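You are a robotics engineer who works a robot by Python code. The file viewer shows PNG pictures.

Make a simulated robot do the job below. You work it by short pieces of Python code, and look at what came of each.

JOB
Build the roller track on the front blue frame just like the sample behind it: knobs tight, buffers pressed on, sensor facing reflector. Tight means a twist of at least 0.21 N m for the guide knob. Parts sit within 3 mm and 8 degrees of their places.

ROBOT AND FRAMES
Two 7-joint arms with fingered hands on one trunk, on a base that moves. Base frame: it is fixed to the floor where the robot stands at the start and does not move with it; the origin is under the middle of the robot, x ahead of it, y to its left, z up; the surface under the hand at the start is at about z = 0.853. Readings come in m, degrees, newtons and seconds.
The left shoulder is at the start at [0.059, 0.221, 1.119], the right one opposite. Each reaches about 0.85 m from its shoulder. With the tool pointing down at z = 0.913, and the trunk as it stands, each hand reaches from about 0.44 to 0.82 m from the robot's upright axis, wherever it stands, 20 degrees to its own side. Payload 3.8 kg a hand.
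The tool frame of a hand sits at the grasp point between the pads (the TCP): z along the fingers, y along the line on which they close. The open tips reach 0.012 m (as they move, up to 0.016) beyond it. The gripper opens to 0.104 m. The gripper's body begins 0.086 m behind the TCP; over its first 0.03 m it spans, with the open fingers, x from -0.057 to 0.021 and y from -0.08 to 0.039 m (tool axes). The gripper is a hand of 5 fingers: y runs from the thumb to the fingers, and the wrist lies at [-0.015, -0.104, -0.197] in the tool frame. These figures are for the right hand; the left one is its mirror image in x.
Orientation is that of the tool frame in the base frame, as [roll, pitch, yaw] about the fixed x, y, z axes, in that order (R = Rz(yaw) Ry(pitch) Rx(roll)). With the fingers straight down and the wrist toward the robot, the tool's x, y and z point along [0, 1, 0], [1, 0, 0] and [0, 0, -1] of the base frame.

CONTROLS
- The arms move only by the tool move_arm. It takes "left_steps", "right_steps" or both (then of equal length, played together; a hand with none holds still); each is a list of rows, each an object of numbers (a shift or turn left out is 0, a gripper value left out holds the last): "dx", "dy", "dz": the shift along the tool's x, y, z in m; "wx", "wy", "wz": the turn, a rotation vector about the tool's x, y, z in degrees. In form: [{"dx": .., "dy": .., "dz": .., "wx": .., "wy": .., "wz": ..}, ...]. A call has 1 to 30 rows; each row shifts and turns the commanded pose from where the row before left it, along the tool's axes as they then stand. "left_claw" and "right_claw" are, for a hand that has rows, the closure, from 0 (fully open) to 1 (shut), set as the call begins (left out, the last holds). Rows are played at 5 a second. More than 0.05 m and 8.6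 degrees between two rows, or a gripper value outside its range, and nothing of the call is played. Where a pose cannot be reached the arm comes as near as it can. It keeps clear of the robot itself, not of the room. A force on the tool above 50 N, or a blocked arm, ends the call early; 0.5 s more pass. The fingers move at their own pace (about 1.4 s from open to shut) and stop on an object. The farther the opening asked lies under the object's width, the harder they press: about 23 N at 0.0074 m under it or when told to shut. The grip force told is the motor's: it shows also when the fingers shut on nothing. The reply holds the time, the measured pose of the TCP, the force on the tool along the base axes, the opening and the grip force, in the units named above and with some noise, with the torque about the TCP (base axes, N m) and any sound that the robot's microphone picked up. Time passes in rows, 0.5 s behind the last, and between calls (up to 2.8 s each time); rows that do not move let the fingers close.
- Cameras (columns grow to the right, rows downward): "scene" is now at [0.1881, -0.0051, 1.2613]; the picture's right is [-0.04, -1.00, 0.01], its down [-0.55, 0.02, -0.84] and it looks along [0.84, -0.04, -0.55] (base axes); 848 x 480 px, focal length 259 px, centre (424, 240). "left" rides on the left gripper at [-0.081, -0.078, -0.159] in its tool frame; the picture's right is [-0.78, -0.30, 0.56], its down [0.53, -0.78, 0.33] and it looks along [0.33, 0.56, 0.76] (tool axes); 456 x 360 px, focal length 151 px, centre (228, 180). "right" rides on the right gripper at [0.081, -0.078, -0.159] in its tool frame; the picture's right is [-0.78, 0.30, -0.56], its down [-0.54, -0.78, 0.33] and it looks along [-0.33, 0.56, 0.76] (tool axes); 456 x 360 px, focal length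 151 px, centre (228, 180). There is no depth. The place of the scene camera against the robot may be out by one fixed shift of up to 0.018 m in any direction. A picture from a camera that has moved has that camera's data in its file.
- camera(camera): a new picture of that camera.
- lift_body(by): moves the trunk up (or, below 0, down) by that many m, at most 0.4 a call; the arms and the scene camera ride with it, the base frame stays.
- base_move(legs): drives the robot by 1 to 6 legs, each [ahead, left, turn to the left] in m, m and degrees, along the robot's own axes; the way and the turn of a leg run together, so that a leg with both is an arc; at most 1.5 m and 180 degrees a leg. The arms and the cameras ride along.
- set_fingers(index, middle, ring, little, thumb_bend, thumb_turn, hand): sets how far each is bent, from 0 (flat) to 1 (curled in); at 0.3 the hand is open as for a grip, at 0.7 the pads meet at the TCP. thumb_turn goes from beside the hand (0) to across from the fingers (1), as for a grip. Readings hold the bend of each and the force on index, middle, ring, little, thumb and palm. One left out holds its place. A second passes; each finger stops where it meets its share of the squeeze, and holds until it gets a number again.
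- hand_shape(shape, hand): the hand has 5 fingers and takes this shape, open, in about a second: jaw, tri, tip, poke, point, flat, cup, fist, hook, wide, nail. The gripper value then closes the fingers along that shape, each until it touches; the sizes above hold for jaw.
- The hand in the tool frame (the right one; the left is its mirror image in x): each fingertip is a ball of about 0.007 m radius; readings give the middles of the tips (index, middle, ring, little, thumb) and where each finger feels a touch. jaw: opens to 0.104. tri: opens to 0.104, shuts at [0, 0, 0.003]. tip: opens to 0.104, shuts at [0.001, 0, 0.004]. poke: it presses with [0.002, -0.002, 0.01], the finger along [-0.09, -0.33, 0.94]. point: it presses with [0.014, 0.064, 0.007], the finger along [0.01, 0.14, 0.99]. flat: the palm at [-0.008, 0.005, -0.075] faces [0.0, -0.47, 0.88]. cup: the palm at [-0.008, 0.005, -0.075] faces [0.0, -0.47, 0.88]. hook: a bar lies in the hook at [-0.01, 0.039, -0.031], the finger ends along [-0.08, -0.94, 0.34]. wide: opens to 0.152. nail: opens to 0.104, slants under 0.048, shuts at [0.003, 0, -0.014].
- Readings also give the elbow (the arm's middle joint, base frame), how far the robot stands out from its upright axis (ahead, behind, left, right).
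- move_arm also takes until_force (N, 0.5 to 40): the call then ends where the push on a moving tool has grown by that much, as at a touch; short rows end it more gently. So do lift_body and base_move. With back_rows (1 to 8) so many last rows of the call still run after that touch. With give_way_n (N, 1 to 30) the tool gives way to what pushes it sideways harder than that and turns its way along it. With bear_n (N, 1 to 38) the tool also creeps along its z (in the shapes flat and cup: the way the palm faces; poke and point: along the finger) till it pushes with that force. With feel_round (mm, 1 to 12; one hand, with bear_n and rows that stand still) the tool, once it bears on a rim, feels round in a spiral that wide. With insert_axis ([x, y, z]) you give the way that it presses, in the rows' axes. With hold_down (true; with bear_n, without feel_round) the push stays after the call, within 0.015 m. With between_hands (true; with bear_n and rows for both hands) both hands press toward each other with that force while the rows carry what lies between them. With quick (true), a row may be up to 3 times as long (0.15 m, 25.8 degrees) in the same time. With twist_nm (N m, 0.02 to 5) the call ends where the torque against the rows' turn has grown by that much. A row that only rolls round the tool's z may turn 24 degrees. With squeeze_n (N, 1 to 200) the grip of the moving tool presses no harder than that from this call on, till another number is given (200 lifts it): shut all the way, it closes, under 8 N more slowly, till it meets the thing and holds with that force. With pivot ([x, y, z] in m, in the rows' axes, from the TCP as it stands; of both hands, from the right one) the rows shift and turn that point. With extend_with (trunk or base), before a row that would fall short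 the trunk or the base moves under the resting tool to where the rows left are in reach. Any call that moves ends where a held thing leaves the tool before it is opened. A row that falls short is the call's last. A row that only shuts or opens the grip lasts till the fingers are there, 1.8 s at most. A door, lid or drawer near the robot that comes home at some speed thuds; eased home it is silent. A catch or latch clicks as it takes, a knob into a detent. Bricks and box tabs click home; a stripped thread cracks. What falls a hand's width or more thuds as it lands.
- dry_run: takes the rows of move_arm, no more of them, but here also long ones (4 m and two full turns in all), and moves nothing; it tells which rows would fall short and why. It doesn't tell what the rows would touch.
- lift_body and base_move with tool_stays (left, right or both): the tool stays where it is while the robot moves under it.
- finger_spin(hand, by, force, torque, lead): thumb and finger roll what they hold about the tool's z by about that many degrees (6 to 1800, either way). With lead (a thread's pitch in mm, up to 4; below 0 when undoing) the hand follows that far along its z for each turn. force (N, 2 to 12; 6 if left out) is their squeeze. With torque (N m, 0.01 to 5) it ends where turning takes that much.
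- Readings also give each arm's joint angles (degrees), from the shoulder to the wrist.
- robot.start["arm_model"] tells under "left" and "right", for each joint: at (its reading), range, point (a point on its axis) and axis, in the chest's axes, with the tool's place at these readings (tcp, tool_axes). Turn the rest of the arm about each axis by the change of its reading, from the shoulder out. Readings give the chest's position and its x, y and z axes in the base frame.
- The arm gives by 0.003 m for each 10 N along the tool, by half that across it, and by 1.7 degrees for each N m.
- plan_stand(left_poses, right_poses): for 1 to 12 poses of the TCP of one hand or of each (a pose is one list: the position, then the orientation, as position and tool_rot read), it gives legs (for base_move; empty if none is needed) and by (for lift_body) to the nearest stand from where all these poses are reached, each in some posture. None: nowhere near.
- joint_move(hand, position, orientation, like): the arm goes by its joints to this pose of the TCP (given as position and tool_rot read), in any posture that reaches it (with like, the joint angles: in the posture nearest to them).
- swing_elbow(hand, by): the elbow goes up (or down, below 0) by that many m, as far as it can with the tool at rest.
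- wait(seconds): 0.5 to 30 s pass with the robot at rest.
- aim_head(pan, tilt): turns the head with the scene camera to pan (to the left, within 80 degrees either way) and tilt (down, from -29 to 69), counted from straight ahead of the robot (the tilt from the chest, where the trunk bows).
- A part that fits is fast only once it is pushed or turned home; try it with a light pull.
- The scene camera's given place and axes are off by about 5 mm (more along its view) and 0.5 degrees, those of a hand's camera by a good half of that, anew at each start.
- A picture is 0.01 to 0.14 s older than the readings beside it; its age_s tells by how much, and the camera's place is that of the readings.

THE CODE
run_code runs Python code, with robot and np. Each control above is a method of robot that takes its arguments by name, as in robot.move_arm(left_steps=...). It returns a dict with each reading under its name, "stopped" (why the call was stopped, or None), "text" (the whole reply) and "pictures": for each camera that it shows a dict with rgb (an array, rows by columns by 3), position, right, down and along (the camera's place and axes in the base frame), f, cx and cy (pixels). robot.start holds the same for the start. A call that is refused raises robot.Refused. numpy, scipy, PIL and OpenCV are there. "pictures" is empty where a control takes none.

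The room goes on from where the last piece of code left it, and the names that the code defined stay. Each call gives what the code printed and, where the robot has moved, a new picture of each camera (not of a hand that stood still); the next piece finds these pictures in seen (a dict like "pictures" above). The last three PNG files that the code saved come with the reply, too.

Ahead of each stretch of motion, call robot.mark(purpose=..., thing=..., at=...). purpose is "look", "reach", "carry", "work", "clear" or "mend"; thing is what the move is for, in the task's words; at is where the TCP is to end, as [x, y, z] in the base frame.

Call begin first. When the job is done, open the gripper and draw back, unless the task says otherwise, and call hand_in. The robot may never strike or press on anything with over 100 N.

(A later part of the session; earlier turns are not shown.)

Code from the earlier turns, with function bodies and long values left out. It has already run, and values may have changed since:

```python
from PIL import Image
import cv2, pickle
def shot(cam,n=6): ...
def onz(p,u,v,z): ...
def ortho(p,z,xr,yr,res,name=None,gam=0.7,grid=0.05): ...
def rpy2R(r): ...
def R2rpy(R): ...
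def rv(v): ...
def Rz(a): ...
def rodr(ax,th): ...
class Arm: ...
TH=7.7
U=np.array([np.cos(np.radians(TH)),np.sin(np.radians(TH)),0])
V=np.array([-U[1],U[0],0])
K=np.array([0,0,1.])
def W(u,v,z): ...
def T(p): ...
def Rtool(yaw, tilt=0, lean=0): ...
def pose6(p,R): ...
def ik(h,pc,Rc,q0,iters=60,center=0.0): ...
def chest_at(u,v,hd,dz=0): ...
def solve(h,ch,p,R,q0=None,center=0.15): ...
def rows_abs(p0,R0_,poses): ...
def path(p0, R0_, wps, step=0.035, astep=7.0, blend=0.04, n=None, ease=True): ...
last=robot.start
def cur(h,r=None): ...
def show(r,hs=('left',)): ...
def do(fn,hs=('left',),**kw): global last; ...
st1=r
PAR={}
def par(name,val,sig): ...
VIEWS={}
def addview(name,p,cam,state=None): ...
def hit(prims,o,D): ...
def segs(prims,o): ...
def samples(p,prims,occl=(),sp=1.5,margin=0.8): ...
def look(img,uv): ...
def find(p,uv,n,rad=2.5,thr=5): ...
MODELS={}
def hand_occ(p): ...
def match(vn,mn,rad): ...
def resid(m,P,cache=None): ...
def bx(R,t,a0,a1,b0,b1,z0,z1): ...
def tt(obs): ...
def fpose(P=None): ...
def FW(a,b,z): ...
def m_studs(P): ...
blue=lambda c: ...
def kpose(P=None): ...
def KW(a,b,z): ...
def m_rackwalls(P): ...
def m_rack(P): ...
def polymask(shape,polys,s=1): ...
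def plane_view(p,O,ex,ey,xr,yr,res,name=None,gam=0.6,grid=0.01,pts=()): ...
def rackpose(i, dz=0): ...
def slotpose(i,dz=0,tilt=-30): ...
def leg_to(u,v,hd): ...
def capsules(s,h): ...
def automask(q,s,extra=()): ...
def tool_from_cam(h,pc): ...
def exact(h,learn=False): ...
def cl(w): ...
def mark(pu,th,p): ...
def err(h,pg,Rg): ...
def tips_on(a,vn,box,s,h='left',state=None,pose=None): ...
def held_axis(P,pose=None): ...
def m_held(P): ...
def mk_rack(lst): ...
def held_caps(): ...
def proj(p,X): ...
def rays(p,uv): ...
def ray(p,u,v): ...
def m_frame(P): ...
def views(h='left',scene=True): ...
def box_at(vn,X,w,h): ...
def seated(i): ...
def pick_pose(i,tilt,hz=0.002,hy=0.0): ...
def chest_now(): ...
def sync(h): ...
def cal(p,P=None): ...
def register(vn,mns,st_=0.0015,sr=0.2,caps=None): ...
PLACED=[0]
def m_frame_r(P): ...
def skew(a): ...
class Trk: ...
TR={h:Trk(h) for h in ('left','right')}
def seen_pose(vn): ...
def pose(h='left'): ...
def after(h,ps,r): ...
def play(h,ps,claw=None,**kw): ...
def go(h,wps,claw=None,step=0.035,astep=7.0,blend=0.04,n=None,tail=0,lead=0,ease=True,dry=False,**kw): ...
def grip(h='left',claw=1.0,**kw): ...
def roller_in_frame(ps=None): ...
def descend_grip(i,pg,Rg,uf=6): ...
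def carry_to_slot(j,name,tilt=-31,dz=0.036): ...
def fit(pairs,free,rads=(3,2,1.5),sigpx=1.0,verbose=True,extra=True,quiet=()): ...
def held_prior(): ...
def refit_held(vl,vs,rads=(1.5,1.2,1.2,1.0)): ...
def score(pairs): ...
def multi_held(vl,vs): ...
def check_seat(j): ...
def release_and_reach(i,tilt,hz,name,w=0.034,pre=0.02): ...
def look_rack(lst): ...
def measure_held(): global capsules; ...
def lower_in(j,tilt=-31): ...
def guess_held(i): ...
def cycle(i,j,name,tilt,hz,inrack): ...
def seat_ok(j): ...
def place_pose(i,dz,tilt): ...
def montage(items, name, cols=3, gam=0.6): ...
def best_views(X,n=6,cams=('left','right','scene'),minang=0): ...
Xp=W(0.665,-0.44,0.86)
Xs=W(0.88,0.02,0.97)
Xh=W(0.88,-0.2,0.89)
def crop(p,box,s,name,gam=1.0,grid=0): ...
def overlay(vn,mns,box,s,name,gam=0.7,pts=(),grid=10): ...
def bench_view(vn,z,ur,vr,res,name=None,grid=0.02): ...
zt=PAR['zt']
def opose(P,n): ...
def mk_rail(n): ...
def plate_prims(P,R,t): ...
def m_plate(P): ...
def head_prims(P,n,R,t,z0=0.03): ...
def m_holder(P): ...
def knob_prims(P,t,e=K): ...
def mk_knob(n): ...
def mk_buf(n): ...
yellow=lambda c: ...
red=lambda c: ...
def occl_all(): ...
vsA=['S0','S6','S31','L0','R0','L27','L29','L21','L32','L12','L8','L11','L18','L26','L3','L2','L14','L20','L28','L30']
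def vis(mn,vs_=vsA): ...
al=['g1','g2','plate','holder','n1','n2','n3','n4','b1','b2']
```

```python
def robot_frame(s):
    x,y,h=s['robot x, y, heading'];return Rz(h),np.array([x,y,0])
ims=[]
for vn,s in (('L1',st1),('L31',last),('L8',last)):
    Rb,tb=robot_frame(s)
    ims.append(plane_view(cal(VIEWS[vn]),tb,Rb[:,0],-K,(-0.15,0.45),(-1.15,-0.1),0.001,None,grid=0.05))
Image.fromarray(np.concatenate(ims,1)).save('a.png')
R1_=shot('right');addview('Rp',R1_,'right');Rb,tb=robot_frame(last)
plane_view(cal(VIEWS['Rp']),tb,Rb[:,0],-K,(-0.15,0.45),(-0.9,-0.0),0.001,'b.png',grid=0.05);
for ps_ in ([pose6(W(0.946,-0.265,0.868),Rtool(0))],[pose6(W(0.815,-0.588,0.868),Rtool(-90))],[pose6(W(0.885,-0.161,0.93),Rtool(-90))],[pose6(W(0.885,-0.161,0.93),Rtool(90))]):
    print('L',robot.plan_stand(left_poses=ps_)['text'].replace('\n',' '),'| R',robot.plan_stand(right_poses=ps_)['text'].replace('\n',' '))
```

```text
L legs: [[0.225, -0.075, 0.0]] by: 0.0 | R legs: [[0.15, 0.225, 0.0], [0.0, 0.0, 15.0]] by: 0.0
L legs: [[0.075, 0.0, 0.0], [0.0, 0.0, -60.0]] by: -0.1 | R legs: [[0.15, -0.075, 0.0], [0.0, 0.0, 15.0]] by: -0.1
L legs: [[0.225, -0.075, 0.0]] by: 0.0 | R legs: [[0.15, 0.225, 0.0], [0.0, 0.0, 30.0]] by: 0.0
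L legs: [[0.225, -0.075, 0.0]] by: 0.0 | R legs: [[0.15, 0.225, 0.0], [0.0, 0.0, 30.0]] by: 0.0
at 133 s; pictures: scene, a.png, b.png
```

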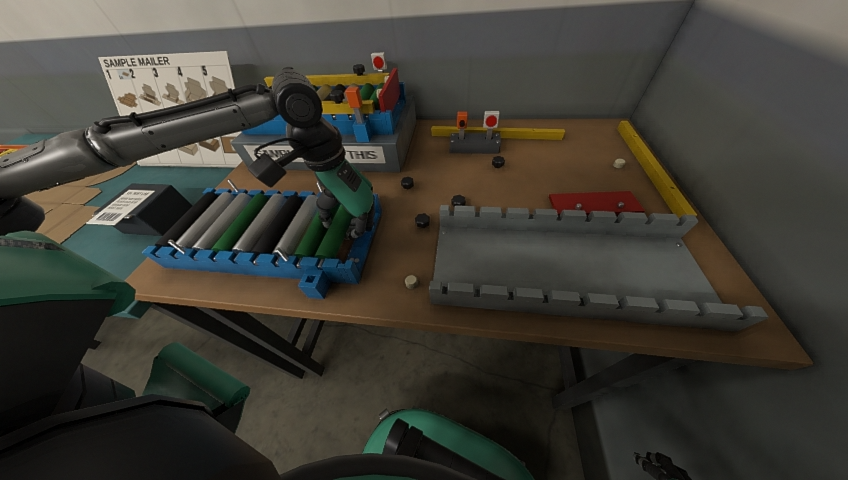

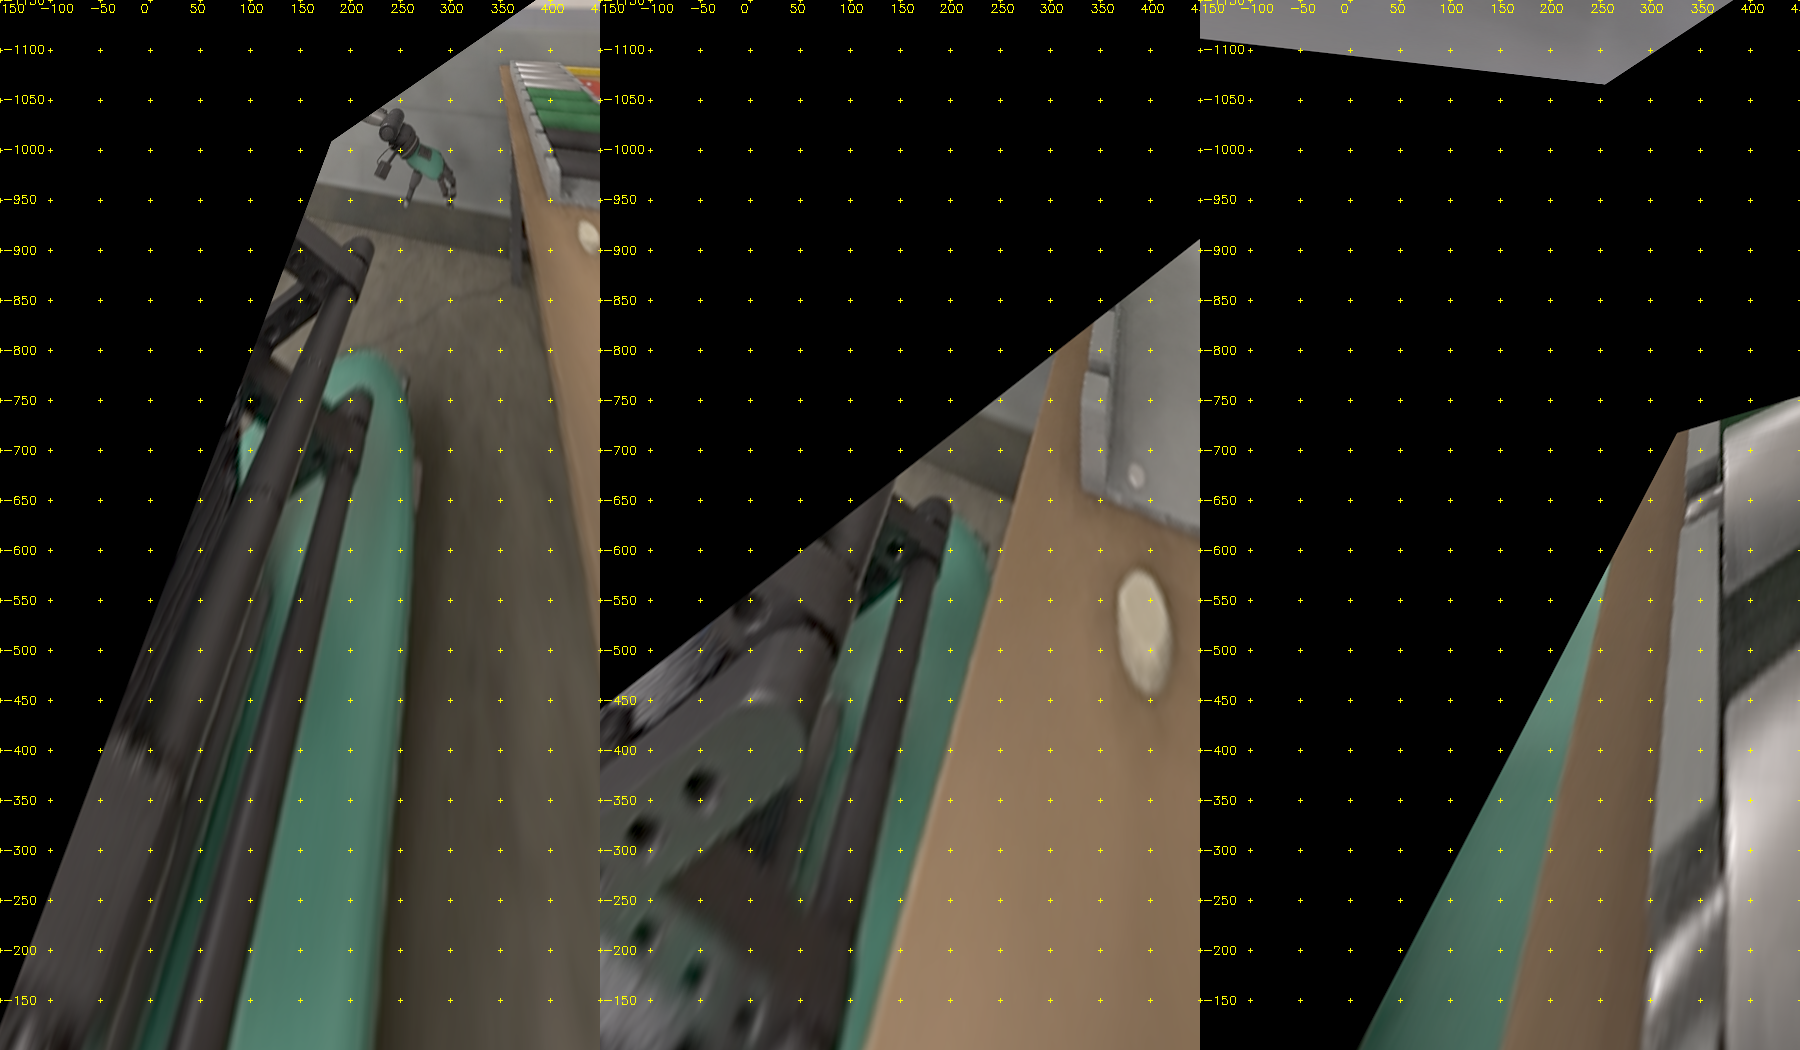

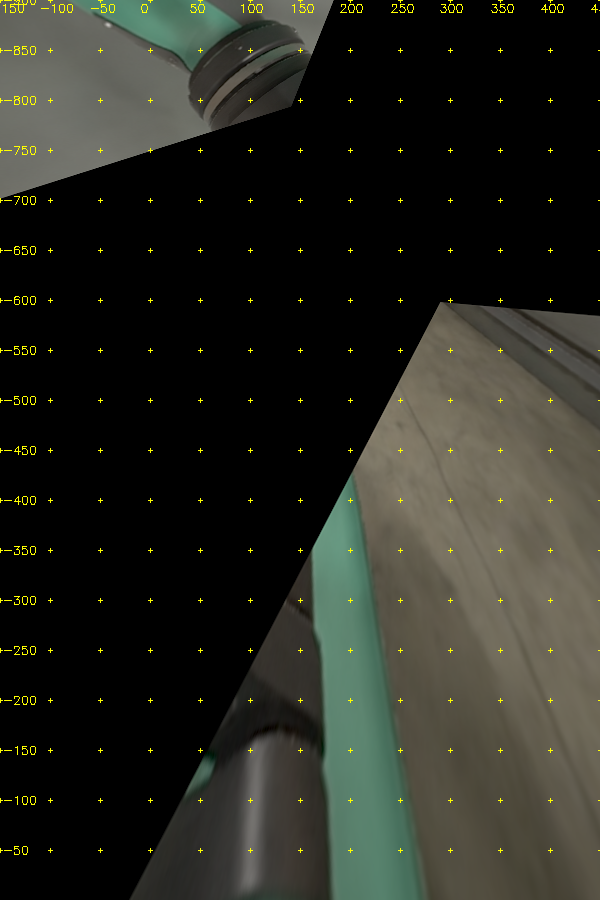

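```python
p=cal(VIEWS['S32']);Rb,tb=robot_frame(last);print('cam in robot',Rb.T@(p['position']-tb))
crop(p,(100,340,600,480),3,'a.png',0.45,grid=20)
for u,v in [(215,405),(250,440),(280,468),(330,460),(380,456),(420,458),(460,468),(485,479)]:
    print((u,v),[ (Rb.T@(onz(p,u,v,z)-tb))[:2].round(3) for z in (1.0,0.9,0.85,0.8)])
```

```text
cam in robot [0.1525 0.0387 1.2421]
(215, 405) [array([0.102, 0.227]), array([0.082, 0.305]), array([0.071, 0.344]), array([0.061, 0.383])]
(250, 440) [array([0.098, 0.181]), array([0.075, 0.239]), array([0.064, 0.269]), array([0.052, 0.298])]
(280, 468) [array([0.095, 0.147]), array([0.071, 0.191]), array([0.06 , 0.214]), array([0.048, 0.236])]
(330, 460) [array([0.114, 0.116]), array([0.098, 0.147]), array([0.09 , 0.163]), array([0.082, 0.179])]
(380, 456) [array([0.131, 0.083]), array([0.122, 0.101]), array([0.118, 0.111]), array([0.113, 0.12 ])]
(420, 458) [array([0.142, 0.056]), array([0.137, 0.063]), array([0.135, 0.067]), array([0.133, 0.07 ])]
(460, 468) [array([0.148, 0.028]), array([0.147, 0.024]), array([0.146, 0.022]), array([0.145, 0.019])]
(485, 479) [array([0.15 , 0.011]), array([ 0.149, -0.001]), array([ 0.148, -0.006]), array([ 0.148, -0.012])]
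at 133 s; pictures: a.png
```

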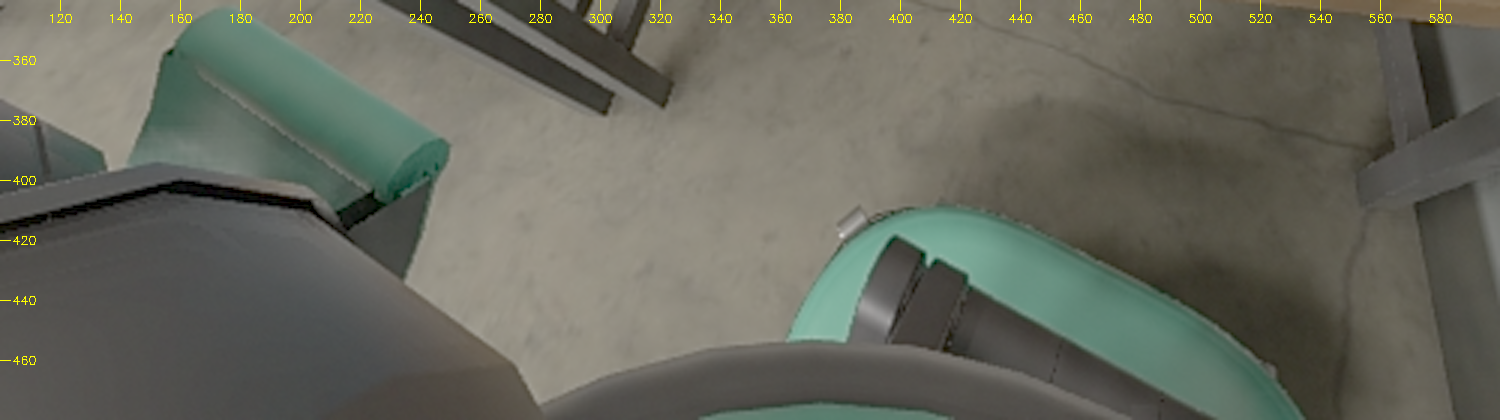

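```python
def OW(n,a,b,z):
    R,t=opose(PAR,n);return R@np.array([a,b,z])+t
fy=PAR['f_yaw']
poses={'g1':(OW('g1',0,-0.01,0.014),Rtool(PAR['g1_yaw'])),'g1up':(OW('g1',0,-0.01,0.135),Rtool(PAR['g1_yaw'])),'mid':(W(0.7,-0.05,0.99),Rtool(0)),
'farup':(FW(0.0828,-0.01,0.12),Rtool(fy)),'far':(FW(0.0828,-0.01,0.063),Rtool(fy)),
'n4':(W(0.806,-0.255,0.868),Rtool(-40)),'n1':(W(0.714,-0.046,0.868),Rtool(-40)),'stR':(FW(0.0828,-0.1,0.085),Rtool(-40)),'stL':(FW(0.0828,0.1,0.085),Rtool(-40)),'stL0':(FW(0.0828,0.1,0.085),Rtool(0))}
for stand in [(0.21,-0.15,-16,0),(0.2,-0.17,-16,0),(0.2,-0.18,-10,0)]:
    ch=chest_at(*stand);print(stand);q=np.array([90,10,-80,70,85,-70,30.])
    for k,(p,R) in poses.items():
        q,e,mar,pts=solve('left',ch,p,R,q,center=0.05)
        print('  ',k,np.round(q),'err %.4f mar %.0f'%(e,mar),'elbow',T(pts[3]).round(2))
```

```text
(0.21, -0.15, -16, 0)
   g1 [ 92.  12. -85.  48.  52. -64.  57.] err 0.0000 mar 35 elbow [ 0.62 -0.    1.08]
   g1up [102.  12. -80.  47.  56. -75.  50.] err 0.0000 mar 35 elbow [ 0.62 -0.01  1.14]
   mid [100.  74. -76. 136.  64. -92.  76.] err 0.0000 mar 8 elbow [0.51 0.28 1.13]
   farup [102. 136. -80. 143.  83. -65.  25.] err 0.0000 mar 1 elbow [0.2  0.31 1.12]
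   far [ 94. 138. -88. 144.  74. -52.  29.] err 0.0000 mar 0 elbow [0.2  0.31 1.14]
   n4 [ 89.  37. -85.  94.  59. -58.  39.] err 0.0000 mar 50 elbow [0.61 0.13 1.08]
   n1 [ 80.  84. -80. 129.  65. -50.  29.] err 0.0000 mar 15 elbow [0.46 0.31 1.1 ]
   stR [ 89. 128. -79. 141. 104. -50. -13.] err 0.0000 mar 3 elbow [0.25 0.33 1.15]
   stL [102. 132. -88. 109. 118. -69. -51.] err 0.0000 mar 15 elbow [0.23 0.32 1.11]
   stL0 [ 94. 141. -85. 126.  94. -51.   1.] err 0.0000 mar 6 elbow [0.19 0.3  1.15]
(0.2, -0.17, -16, 0)
   g1 [ 92.  14. -85.  48.  53. -63.  55.] err 0.0000 mar 37 elbow [ 0.61 -0.01  1.08]
   g1up [102.  14. -79.  48.  57. -74.  48.] err 0.0000 mar 37 elbow [ 0.61 -0.01  1.13]
   mid [ 98.  77. -74. 135.  64. -89.  72.] err 0.0000 mar 9 elbow [0.48 0.27 1.13]
   farup [100. 136. -79. 138.  85. -63.  22.] err 0.0000 mar 6 elbow [0.2  0.29 1.12]
   far [ 93. 137. -88. 139.  76. -50.  25.] err 0.0000 mar 5 elbow [0.2  0.29 1.14]
   n4 [ 88.  40. -84.  94.  61. -57.  35.] err 0.0000 mar 50 elbow [0.59 0.12 1.07]
   n1 [ 79.  86. -79. 127.  69. -48.  24.] err 0.0000 mar 17 elbow [0.44 0.29 1.11]
   stR [ 89. 127. -80. 137. 106. -51. -18.] err 0.0000 mar 7 elbow [0.24 0.31 1.15]
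   stL [102. 129. -88. 104. 119. -70. -54.] err 0.0000 mar 18 elbow [0.23 0.31 1.12]
   stL0 [ 93. 139. -85. 121.  96. -51.  -2.] err 0.0000 mar 8 elbow [0.19 0.29 1.15]
(0.2, -0.18, -10, 0)
   g1 [ 93.   2. -84.  34.  55. -60.  48.] err 0.0000 mar 25 elbow [ 0.58 -0.04  1.09]
   g1up [103.   1. -78.  33.  58. -70.  42.] err 0.0000 mar 24 elbow [ 0.58 -0.05  1.14]
   mid [ 99.  69. -76. 131.  63. -88.  70.] err 0.0000 mar 13 elbow [0.47 0.26 1.12]
   farup [ 96. 125. -77. 135.  84. -61.  25.] err 0.0000 mar 9 elbow [0.2  0.3  1.14]
   far [ 89. 126. -84. 136.  76. -49.  28.] err 0.0000 mar 8 elbow [0.2  0.3  1.15]
   n4 [ 86.  32. -81.  88.  61. -59.  30.] err 0.0000 mar 55 elbow [0.57 0.11 1.06]
   n1 [ 77.  77. -75. 123.  70. -51.  20.] err 0.0000 mar 21 elbow [0.43 0.29 1.09]
   stR [ 83. 117. -74. 133. 106. -50. -17.] err 0.0000 mar 11 elbow [0.25 0.31 1.16]
   stL [ 96. 119. -86. 101. 121. -67. -54.] err 0.0000 mar 28 elbow [0.23 0.31 1.13]
   stL0 [ 87. 129. -81. 118.  97. -48.  -0.] err 0.0000 mar 18 elbow [0.19 0.3  1.16]
at 133 s; pictures: none, as the robot has not moved
```

```python
def stand_frame(u,v,hd): return Rz(TH+hd),W(u,v,0)
def pre_drive(p,R,stand):
    Rb,tb=robot_frame(last);Rs,ts=stand_frame(*stand);M=Rb@Rs.T
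    return tb+M@(p-ts),M@R
def drive(*stands,hs=('left',),**kw):
    Rb,tb=robot_frame(last);legs=[];x,y,h=last['robot x, y, heading']
    for u,v,hd in stands:
        th=np.radians(TH+hd-h);d=(Rz(h).T@(W(u,v,0)-[x,y,0]))[:2]
        Vm=np.eye(2) if abs(th)<1e-4 else np.array([[np.sin(th),-(1-np.cos(th))],[1-np.cos(th),np.sin(th)]])/th
        a=np.linalg.solve(Vm,d);legs.append([float(a[0]),float(a[1]),float(np.degrees(th))]);x,y=W(u,v,0)[:2];h=TH+hd
    r=do('base_move',hs=hs,legs=legs,**kw)
    Rn,tn=robot_frame(last);M=Rn@Rb.T
    for hh,t in TR.items():
        t.p=tn+M@(t.p-tb);t.R=M@t.R;t.C=t.C+np.diag([0.002**2]*2+[0.001**2]+[np.radians(0.1)**2]*2+[np.radians(0.2)**2]);t.meas()
    print('   stand',T(tn).round(3),round(last['robot x, y, heading'][2]-TH,1),'out',last['stands out'])
    return r
SF=(0.19,-0.165,-14)
pg1,Rg1=OW('g1',0,-0.008,0.0145),Rtool(PAR['g1_yaw'])
pt,Rt=pre_drive(pg1+K*0.125,Rg1,SF);print(T(pt))
p,R=pose();p1=p+R[:,1]*0.0025-R[:,2]*0.001
ps=[(p1,R),(p1-R[:,2]*0.003,R)]+path(p1-R[:,2]*0.003,R,[(p1-R[:,2]*0.03,R),(p1-R[:,2]*0.03+K*0.05-V*0.03,R),(pt,Rt)],step=0.045,blend=0.05)
print(len(ps),robot.dry_run(left_steps=rows_abs(p,R,ps))['text'])
mark('reach','guide rail',pg1)
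play('left',ps,cl(0.034))
drive(SF)
vl,vs=views()
overlay(vl,al,(80,80,400,330),4,'a.png');overlay(vs,al,(400,90,720,260),5,'b.png');
```

```text
[ 0.837  -0.2927  0.9929]
20 every row is in reach
left fingertips at the last pose, as now bent (base frame): [[0.891, -0.185, 0.989], [0.891, -0.168, 0.989], [0.889, -0.15, 0.993], [0.885, -0.135, 1.005], [0.85, -0.18, 0.99]]
t 137.7 stopped: None
left uvz [ 0.8349 -0.2923  0.9933] rpy [-179.8, -0.3, 93.3] F [0.0, -0.8, 0.1] Tq [0.04, -0.02, -0.03] w 0.033 g 0.1 ff [0.0, 0.0, 0.1, 0.1, 0.1, 0.0]
   q [103.9, 5.4, -81.6, 35.5, 60.3, -71.0, 43.6] elbow [ 0.484 -0.056  1.145]
   extra {"left joints allow a turn about the tool's z of": [40.0, -10.0]}
   trk [ 0.8363 -0.2927  0.9931] innov [-1.6  0.2  0.7] [0.31 0.18 0.08]
t 139.2 stopped: None
left uvz [ 0.9425 -0.2625  0.9949] rpy [180.0, -0.3, 94.7] F [-0.4, 0.1, 0.7] Tq [-0.02, -0.03, 0.01] w 0.033 g 0.0 ff [0.0, 0.0, 0.0, 0.1, 0.1, 0.0]
   q [103.9, 5.3, -81.6, 35.3, 60.3, -70.8, 43.4] elbow [ 0.586 -0.036  1.145]
   stand [ 0.192 -0.164  0.   ] -14.0 out [0.81, 0.378, 0.348, 0.352]
at 139 s; pictures: scene, right, left, a.png, b.png
```

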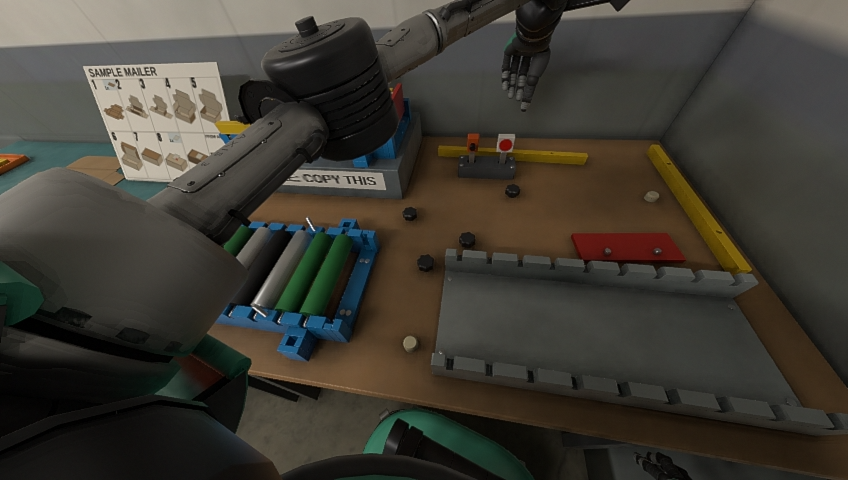

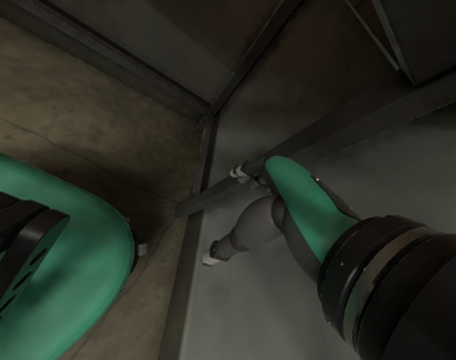

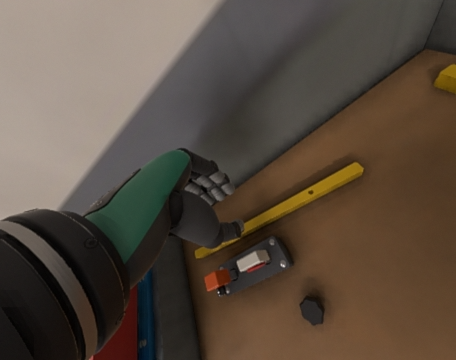

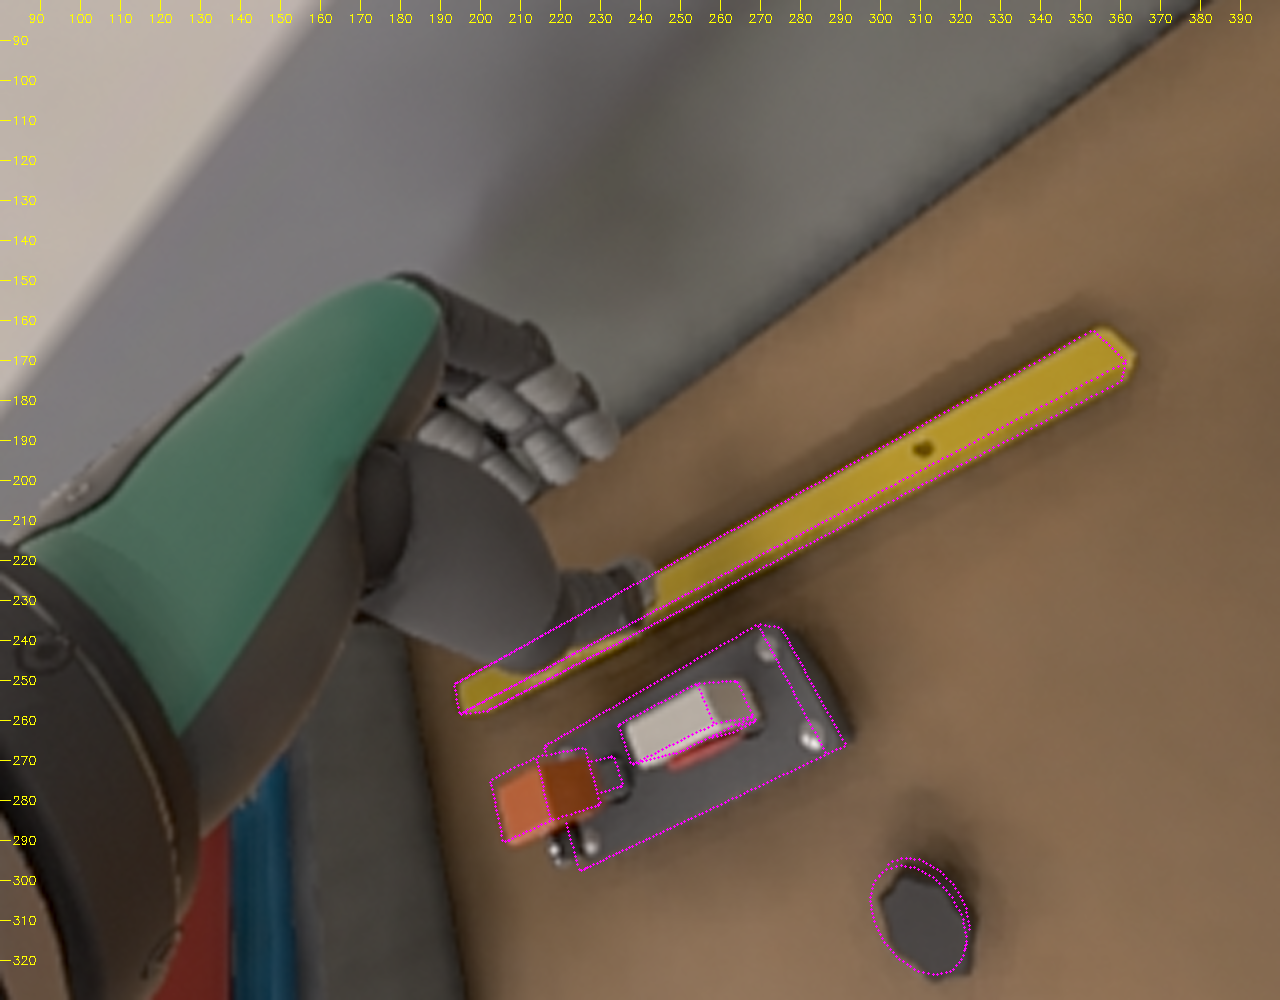

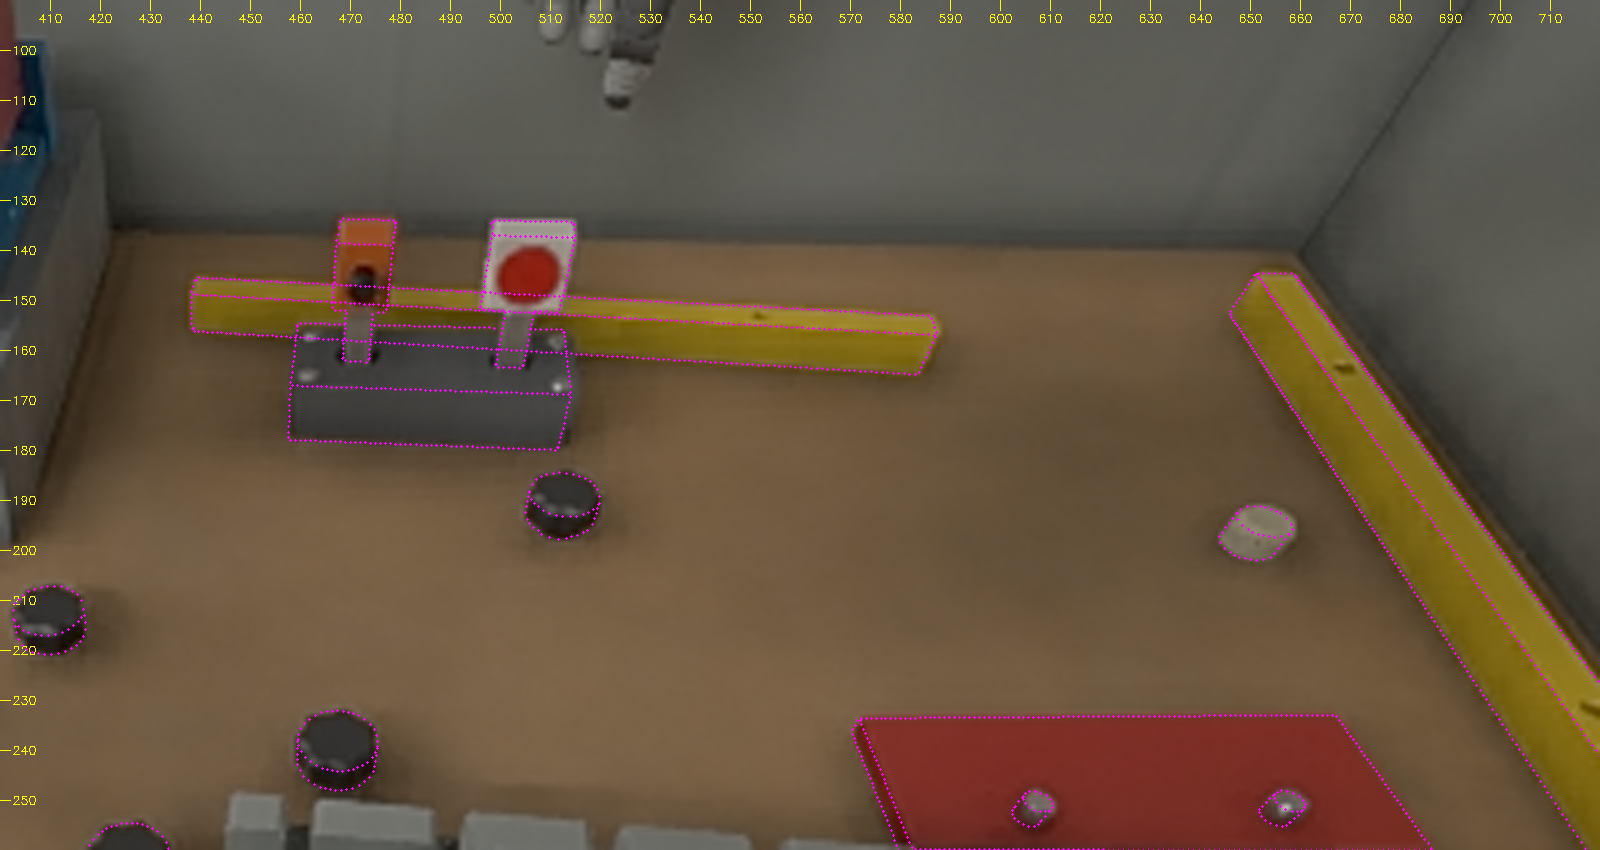

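```python
for k in 'xyz': par('v%s_t%s'%(vl,k),0.0,0.0007);par('v%s_r%s'%(vl,k),0.0,0.1)
par('g_hr',0.0035,0.001);par('g_hb',0.1,0.001)
def rail_holes(P,R,t): return [('cyl',R@np.array([0,s*P['g_hb'],P['g_h']-0.0001])+t,R@np.array([0,s*P['g_hb'],P['g_h']+0.0001])+t,P['g_hr']) for s in (-1,1)]
def disc_pts(p,prims): return prims
VIEWS[vl]['occ']=m_holder(PAR);VIEWS[vs]['occ']=occl_all()
g1v=[(vl,'g1'),(vs,'g1'),(vs,'g2'),('S6','g1'),('S31','g1'),('S31','g2'),('R0','g1'),('L0','g1'),('L27','g1'),('L20','g2'),('S0','g2')]
for v in ['S6','S31','L0','R0','L27','L21','L12',vl,vs]: VIEWS[v]['occ_keep']=VIEWS[v].get('occ');
fit(g1v+[(vl,'n4'),(vs,'n4'),('S31','n4'),('L29','n4'),('L27','n4')],['g_l','g_w','g_h','g1_*','g2_*','n4_*','v%s_*'%vl],rads=(3,2,1.5))
hv=['S0','S6','S31','L0','R0','L21','L12',vl,vs]
for v in hv: VIEWS[v]['occ']=[]
fit([(v,'holder') for v in hv],['o_*','s_*','r_*'],rads=(2,1.5,1.5))
a=bench_view(vl,PAR['zt']+PAR['g_h'],(0.92,0.965),(-0.44,-0.32),0.0001,'a.png',grid=0.01)
def blob(vn,X,r_m,dark=True):
    p=cal(VIEWS[vn]);n=41;hs=r_m*2.2;xs=np.linspace(-hs,hs,n);A,B=np.meshgrid(xs,xs)
    Pw=X+A.ravel()[:,None]*U+B.ravel()[:,None]*V;g=look(p['f32'],proj(p,Pw))[:,:2].mean(1)
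    rr=np.hypot(A,B).ravel();bg=np.median(g[(rr>1.5*r_m)&(rr<2*r_m)]);w=np.maximum((bg-g) if dark else (g-bg),0)*(rr<2*r_m);w=np.maximum(w-0.25*w.max(),0)
    c=(Pw*w[:,None]).sum(0)/w.sum();return c,np.sqrt((w>0.33*w.max()).sum()*(xs[1]-xs[0])**2/np.pi)
R_,t_=opose(PAR,'g1')
for v in (vl,vs,'S31'):
    c,r_=blob(v,OW('g1',0,-0.1,PAR['g_h']),0.0035);print(v,R_.T@(c-t_),r_)
for v in ('S0','L1','L6f','L9','L12','L16','L19','L29','S2'):
    if v in VIEWS: VIEWS[v]['occ_s']=1
par('f_str',0.003,0.001)
def m_studs(P):
    R,t=fpose(P)
    return [('cyl',R@np.array([s*P['f_sta'],b*P['f_st'],P['f_ht']])+t,R@np.array([s*P['f_sta'],b*P['f_st'],P['f_stz']])+t,P['f_str']) for s in (-1,1) for b in (-1,1)]
MODELS['studs']=(m_studs,None)
montage([(v,FW(a_*0.0828,b_*0.1,0.063),0.025,['studs']) for v,a_,b_ in [('L16',1,1),('L19',1,1),('L32',1,-1),('L16',-1,1),('L12',-1,1),('L1',-1,-1),('S0',-1,1),('S0',-1,-1),(vs,1,-1)]],'b.png')
```

```text
L33/g1 n104 0.08; S33/g1 n156 0.17; S33/g2 n220 0.07; S6/g1 n148 0.23; S31/g1 n139 0.17; S31/g2 n172 0.10; R0/g1 n91 0.16; L0/g1 n38 0.12; L27/g1 n30 0.08; L20/g2 n58 0.17; S0/g2 n123 0.15; L33/n4 n56 0.58; S33/n4 n30 0.22; S31/n4 n32 0.27; L29/n4 n36 0.22; L27/n4 n37 0.19;
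g_l 0.1770(0.0004), g_w 0.0082(0.0002), g_h 0.0213(0.0002), g1_u 0.9465(0.0003), g1_v -0.2505(0.0004), g1_yaw -2.5847(0.1045), g2_u 0.8136(0.0007), g2_v -0.5884(0.0002), g2_yaw 90.5289(0.0726), n4_u 0.8061(0.0004), n4_v -0.2552(0.0003), vL33_tx 0.0006(0.0005), vL33_rx 0.1261(0.0825), vL33_ty 0.0011(0.0005), vL33_ry -0.0640(0.0831), vL33_tz 0.0000(0.0006), vL33_rz -0.0390(0.0859)
S0/holder n192 0.27; S6/holder n215 0.26; S31/holder n218 0.22; L0/holder n184 0.30; R0/holder n142 0.30; L21/holder n134 0.40; L12/holder n244 0.41; L33/holder n295 0.26; S33/holder n237 0.23;
o_u 0.8839(0.0002), o_v -0.1949(0.0003), o_yaw 0.6191(0.2543), o_l 0.0629(0.0003), o_w 0.0252(0.0002), o_h 0.0303(0.0003), s_u 0.8835(0.0002), s_v -0.1610(0.0002), s_yaw -0.9406(1.1618), s_a 0.0100(0.0002), s_b 0.0118(0.0002), s_z0 0.0592(0.0006), s_z1 0.0918(0.0004), s_p 0.0061(0.0002), r_u 0.8845(0.0002), r_v -0.2308(0.0002), r_yaw -0.3269(0.8678), r_a 0.0071(0.0002), r_b 0.0169(0.0002), r_z0 0.0597(0.0004), r_z1 0.0940(0.0004)
L33 [-0.0005 -0.1004  0.0213] 0.003336889263907898
S33 [-0.0007 -0.0992  0.0213] 0.002359537026577862
S31 [-0.0005 -0.0987  0.0213] 0.002204471078648575
at 139 s; pictures: a.png, b.png
```

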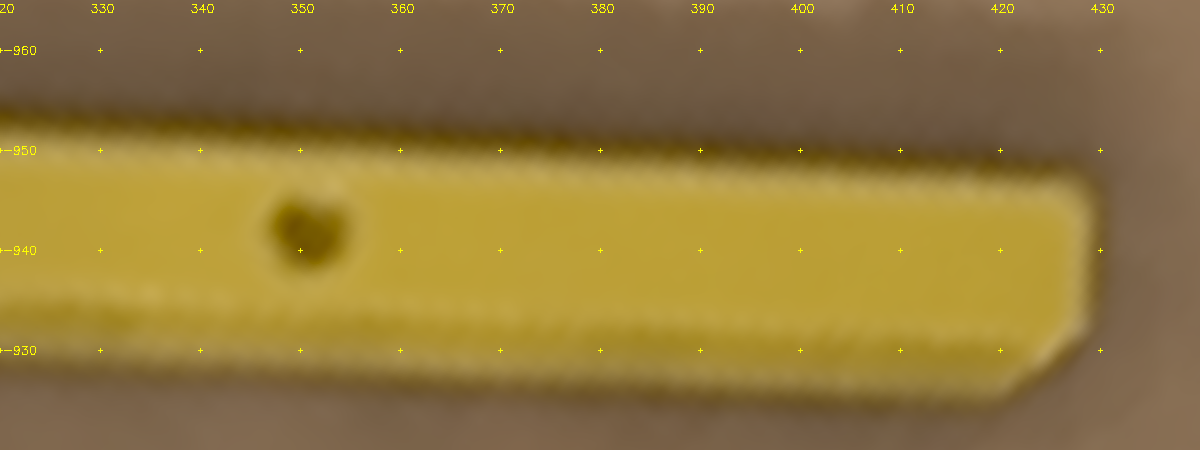

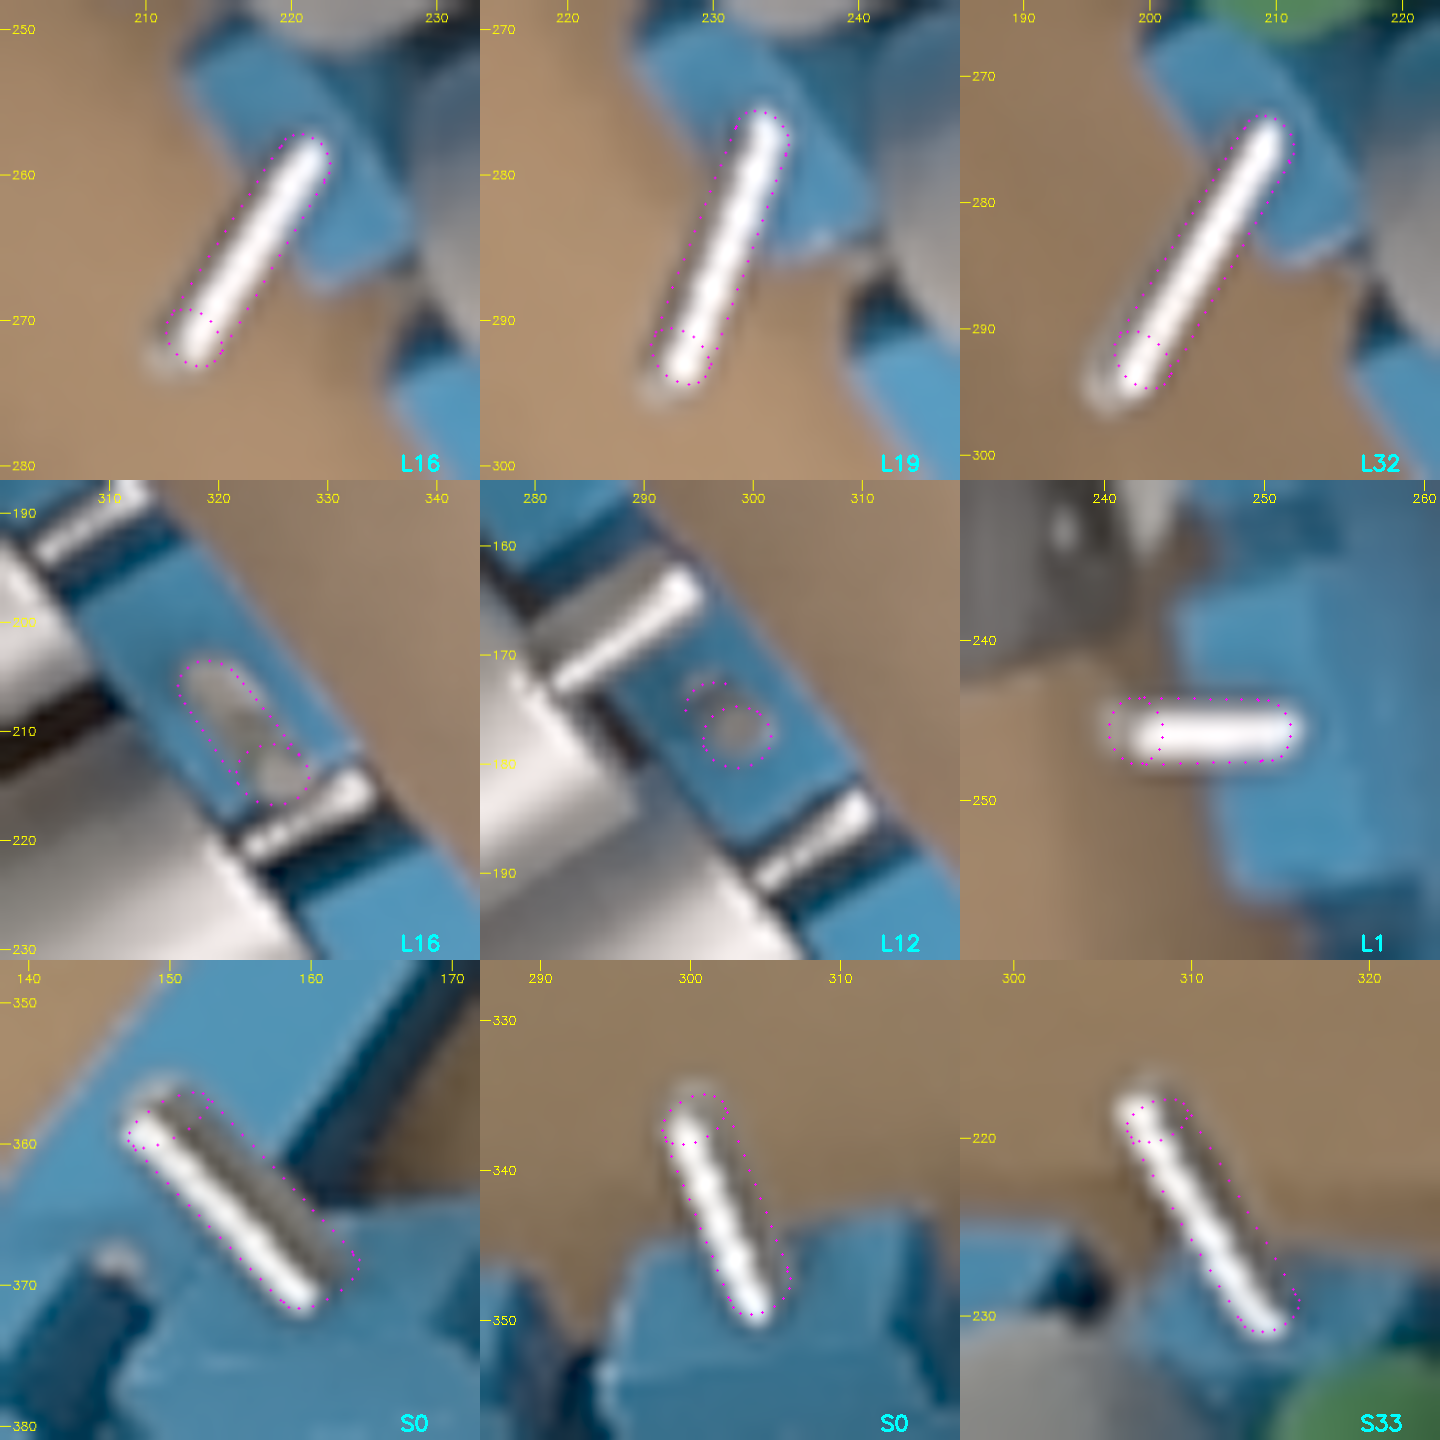

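```python
PAR['f_stz']=0.079;PAR['f_sta']=0.0829
TR['left'].upd(*seen_pose(vl),0.0007,0.12)
pg1,Rg1=OW('g1',0,-0.017,0.0148),Rtool(PAR['g1_yaw'])
mark('reach','guide rail',pg1)
go('left',[(pg1+K*0.08,Rg1),(pg1+K*0.024,Rg1)],claw=cl(0.025),step=0.03)
go('left',[(pg1,Rg1)],step=0.005,ease=False,until_force=5)
if not last['stopped']: grip()
vl,vs=views()
overlay(vl,['g1','holder'],(140,60,456,330),4,'a.png');overlay(vs,['g1'],(420,90,620,200),7,'b.png');
```

```text
t 140.7 stopped: None
left uvz [ 0.9462 -0.2676  0.8917] rpy [-179.8, 0.0, 95.1] F [-0.1, 0.0, -0.3] Tq [-0.01, -0.01, -0.01] w 0.0239 g 0.0 ff [0.0, 0.1, 0.1, 0.1, 0.0, 0.1]
   q [94.5, 4.2, -82.6, 33.7, 55.1, -62.5, 47.3] elbow [ 0.584 -0.043  1.101]
   extra {"left joints allow a turn about the tool's z of": [40.0, -10.0]}
   trk [ 0.9459 -0.2673  0.892 ] innov [ 0.5  0.3 -0.6] [ 0.01  0.2  -0.02]
t 142.1 stopped: None
left uvz [ 0.9469 -0.2689  0.8681] rpy [-179.8, 0.0, 95.1] F [0.2, 0.2, 0.4] Tq [0.04, 0.01, 0.03] w 0.0239 g 0.2 ff [0.1, 0.0, 0.0, 0.0, 0.1, 0.0]
   q [92.4, 2.7, -82.7, 31.0, 54.0, -60.0, 47.2] elbow [ 0.581 -0.052  1.087]
   extra {"left joints allow a turn about the tool's z of": [40.0, -10.0]}
   trk [ 0.9461 -0.2678  0.8682] innov [ 1.3 -1.3  0. ] [ 0.01  0.2  -0.02]
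t 143.4 stopped: None
left uvz [ 0.9468 -0.269   0.8683] rpy [-179.9, 0.0, 95.1] F [-0.1, -0.2, 0.2] Tq [-0.03, 0.0, -0.05] w 0.0106 g 23.0 ff [12.7, 5.2, 2.8, 0.0, 20.9, 0.0]
   q [92.4, 2.7, -82.7, 31.1, 54.1, -60.0, 47.2] elbow [ 0.581 -0.052  1.087]
   extra {'left_mean force': [-0.02, -0.01, 0.19], 'left_touch': [[-0.0049, 0.0093, 0.0032], [0.0108, 0.0075, 0.0027], [0.0271, 0.0054, 0.0009], None, [-0.0014, -0.0078, 0.0027]], 'right_mean force': [0.07, 0.19, 0.02], "left joints allow a turn about the tool's z of": [40.0, -10.0]}
   trk [ 0.9463 -0.2681  0.8682] innov [ 0.9 -1.   0.2] [ 0.01  0.07 -0.01]
   tips [[-0.0038, 0.0128, 0.0041], [0.0106, 0.0119, 0.0039], [0.0283, 0.0104, 0.0005], [0.0428, 0.0091, -0.0122], [-0.002, -0.0128, 0.0023]]
at 143 s; pictures: scene, left, a.png, b.png
```

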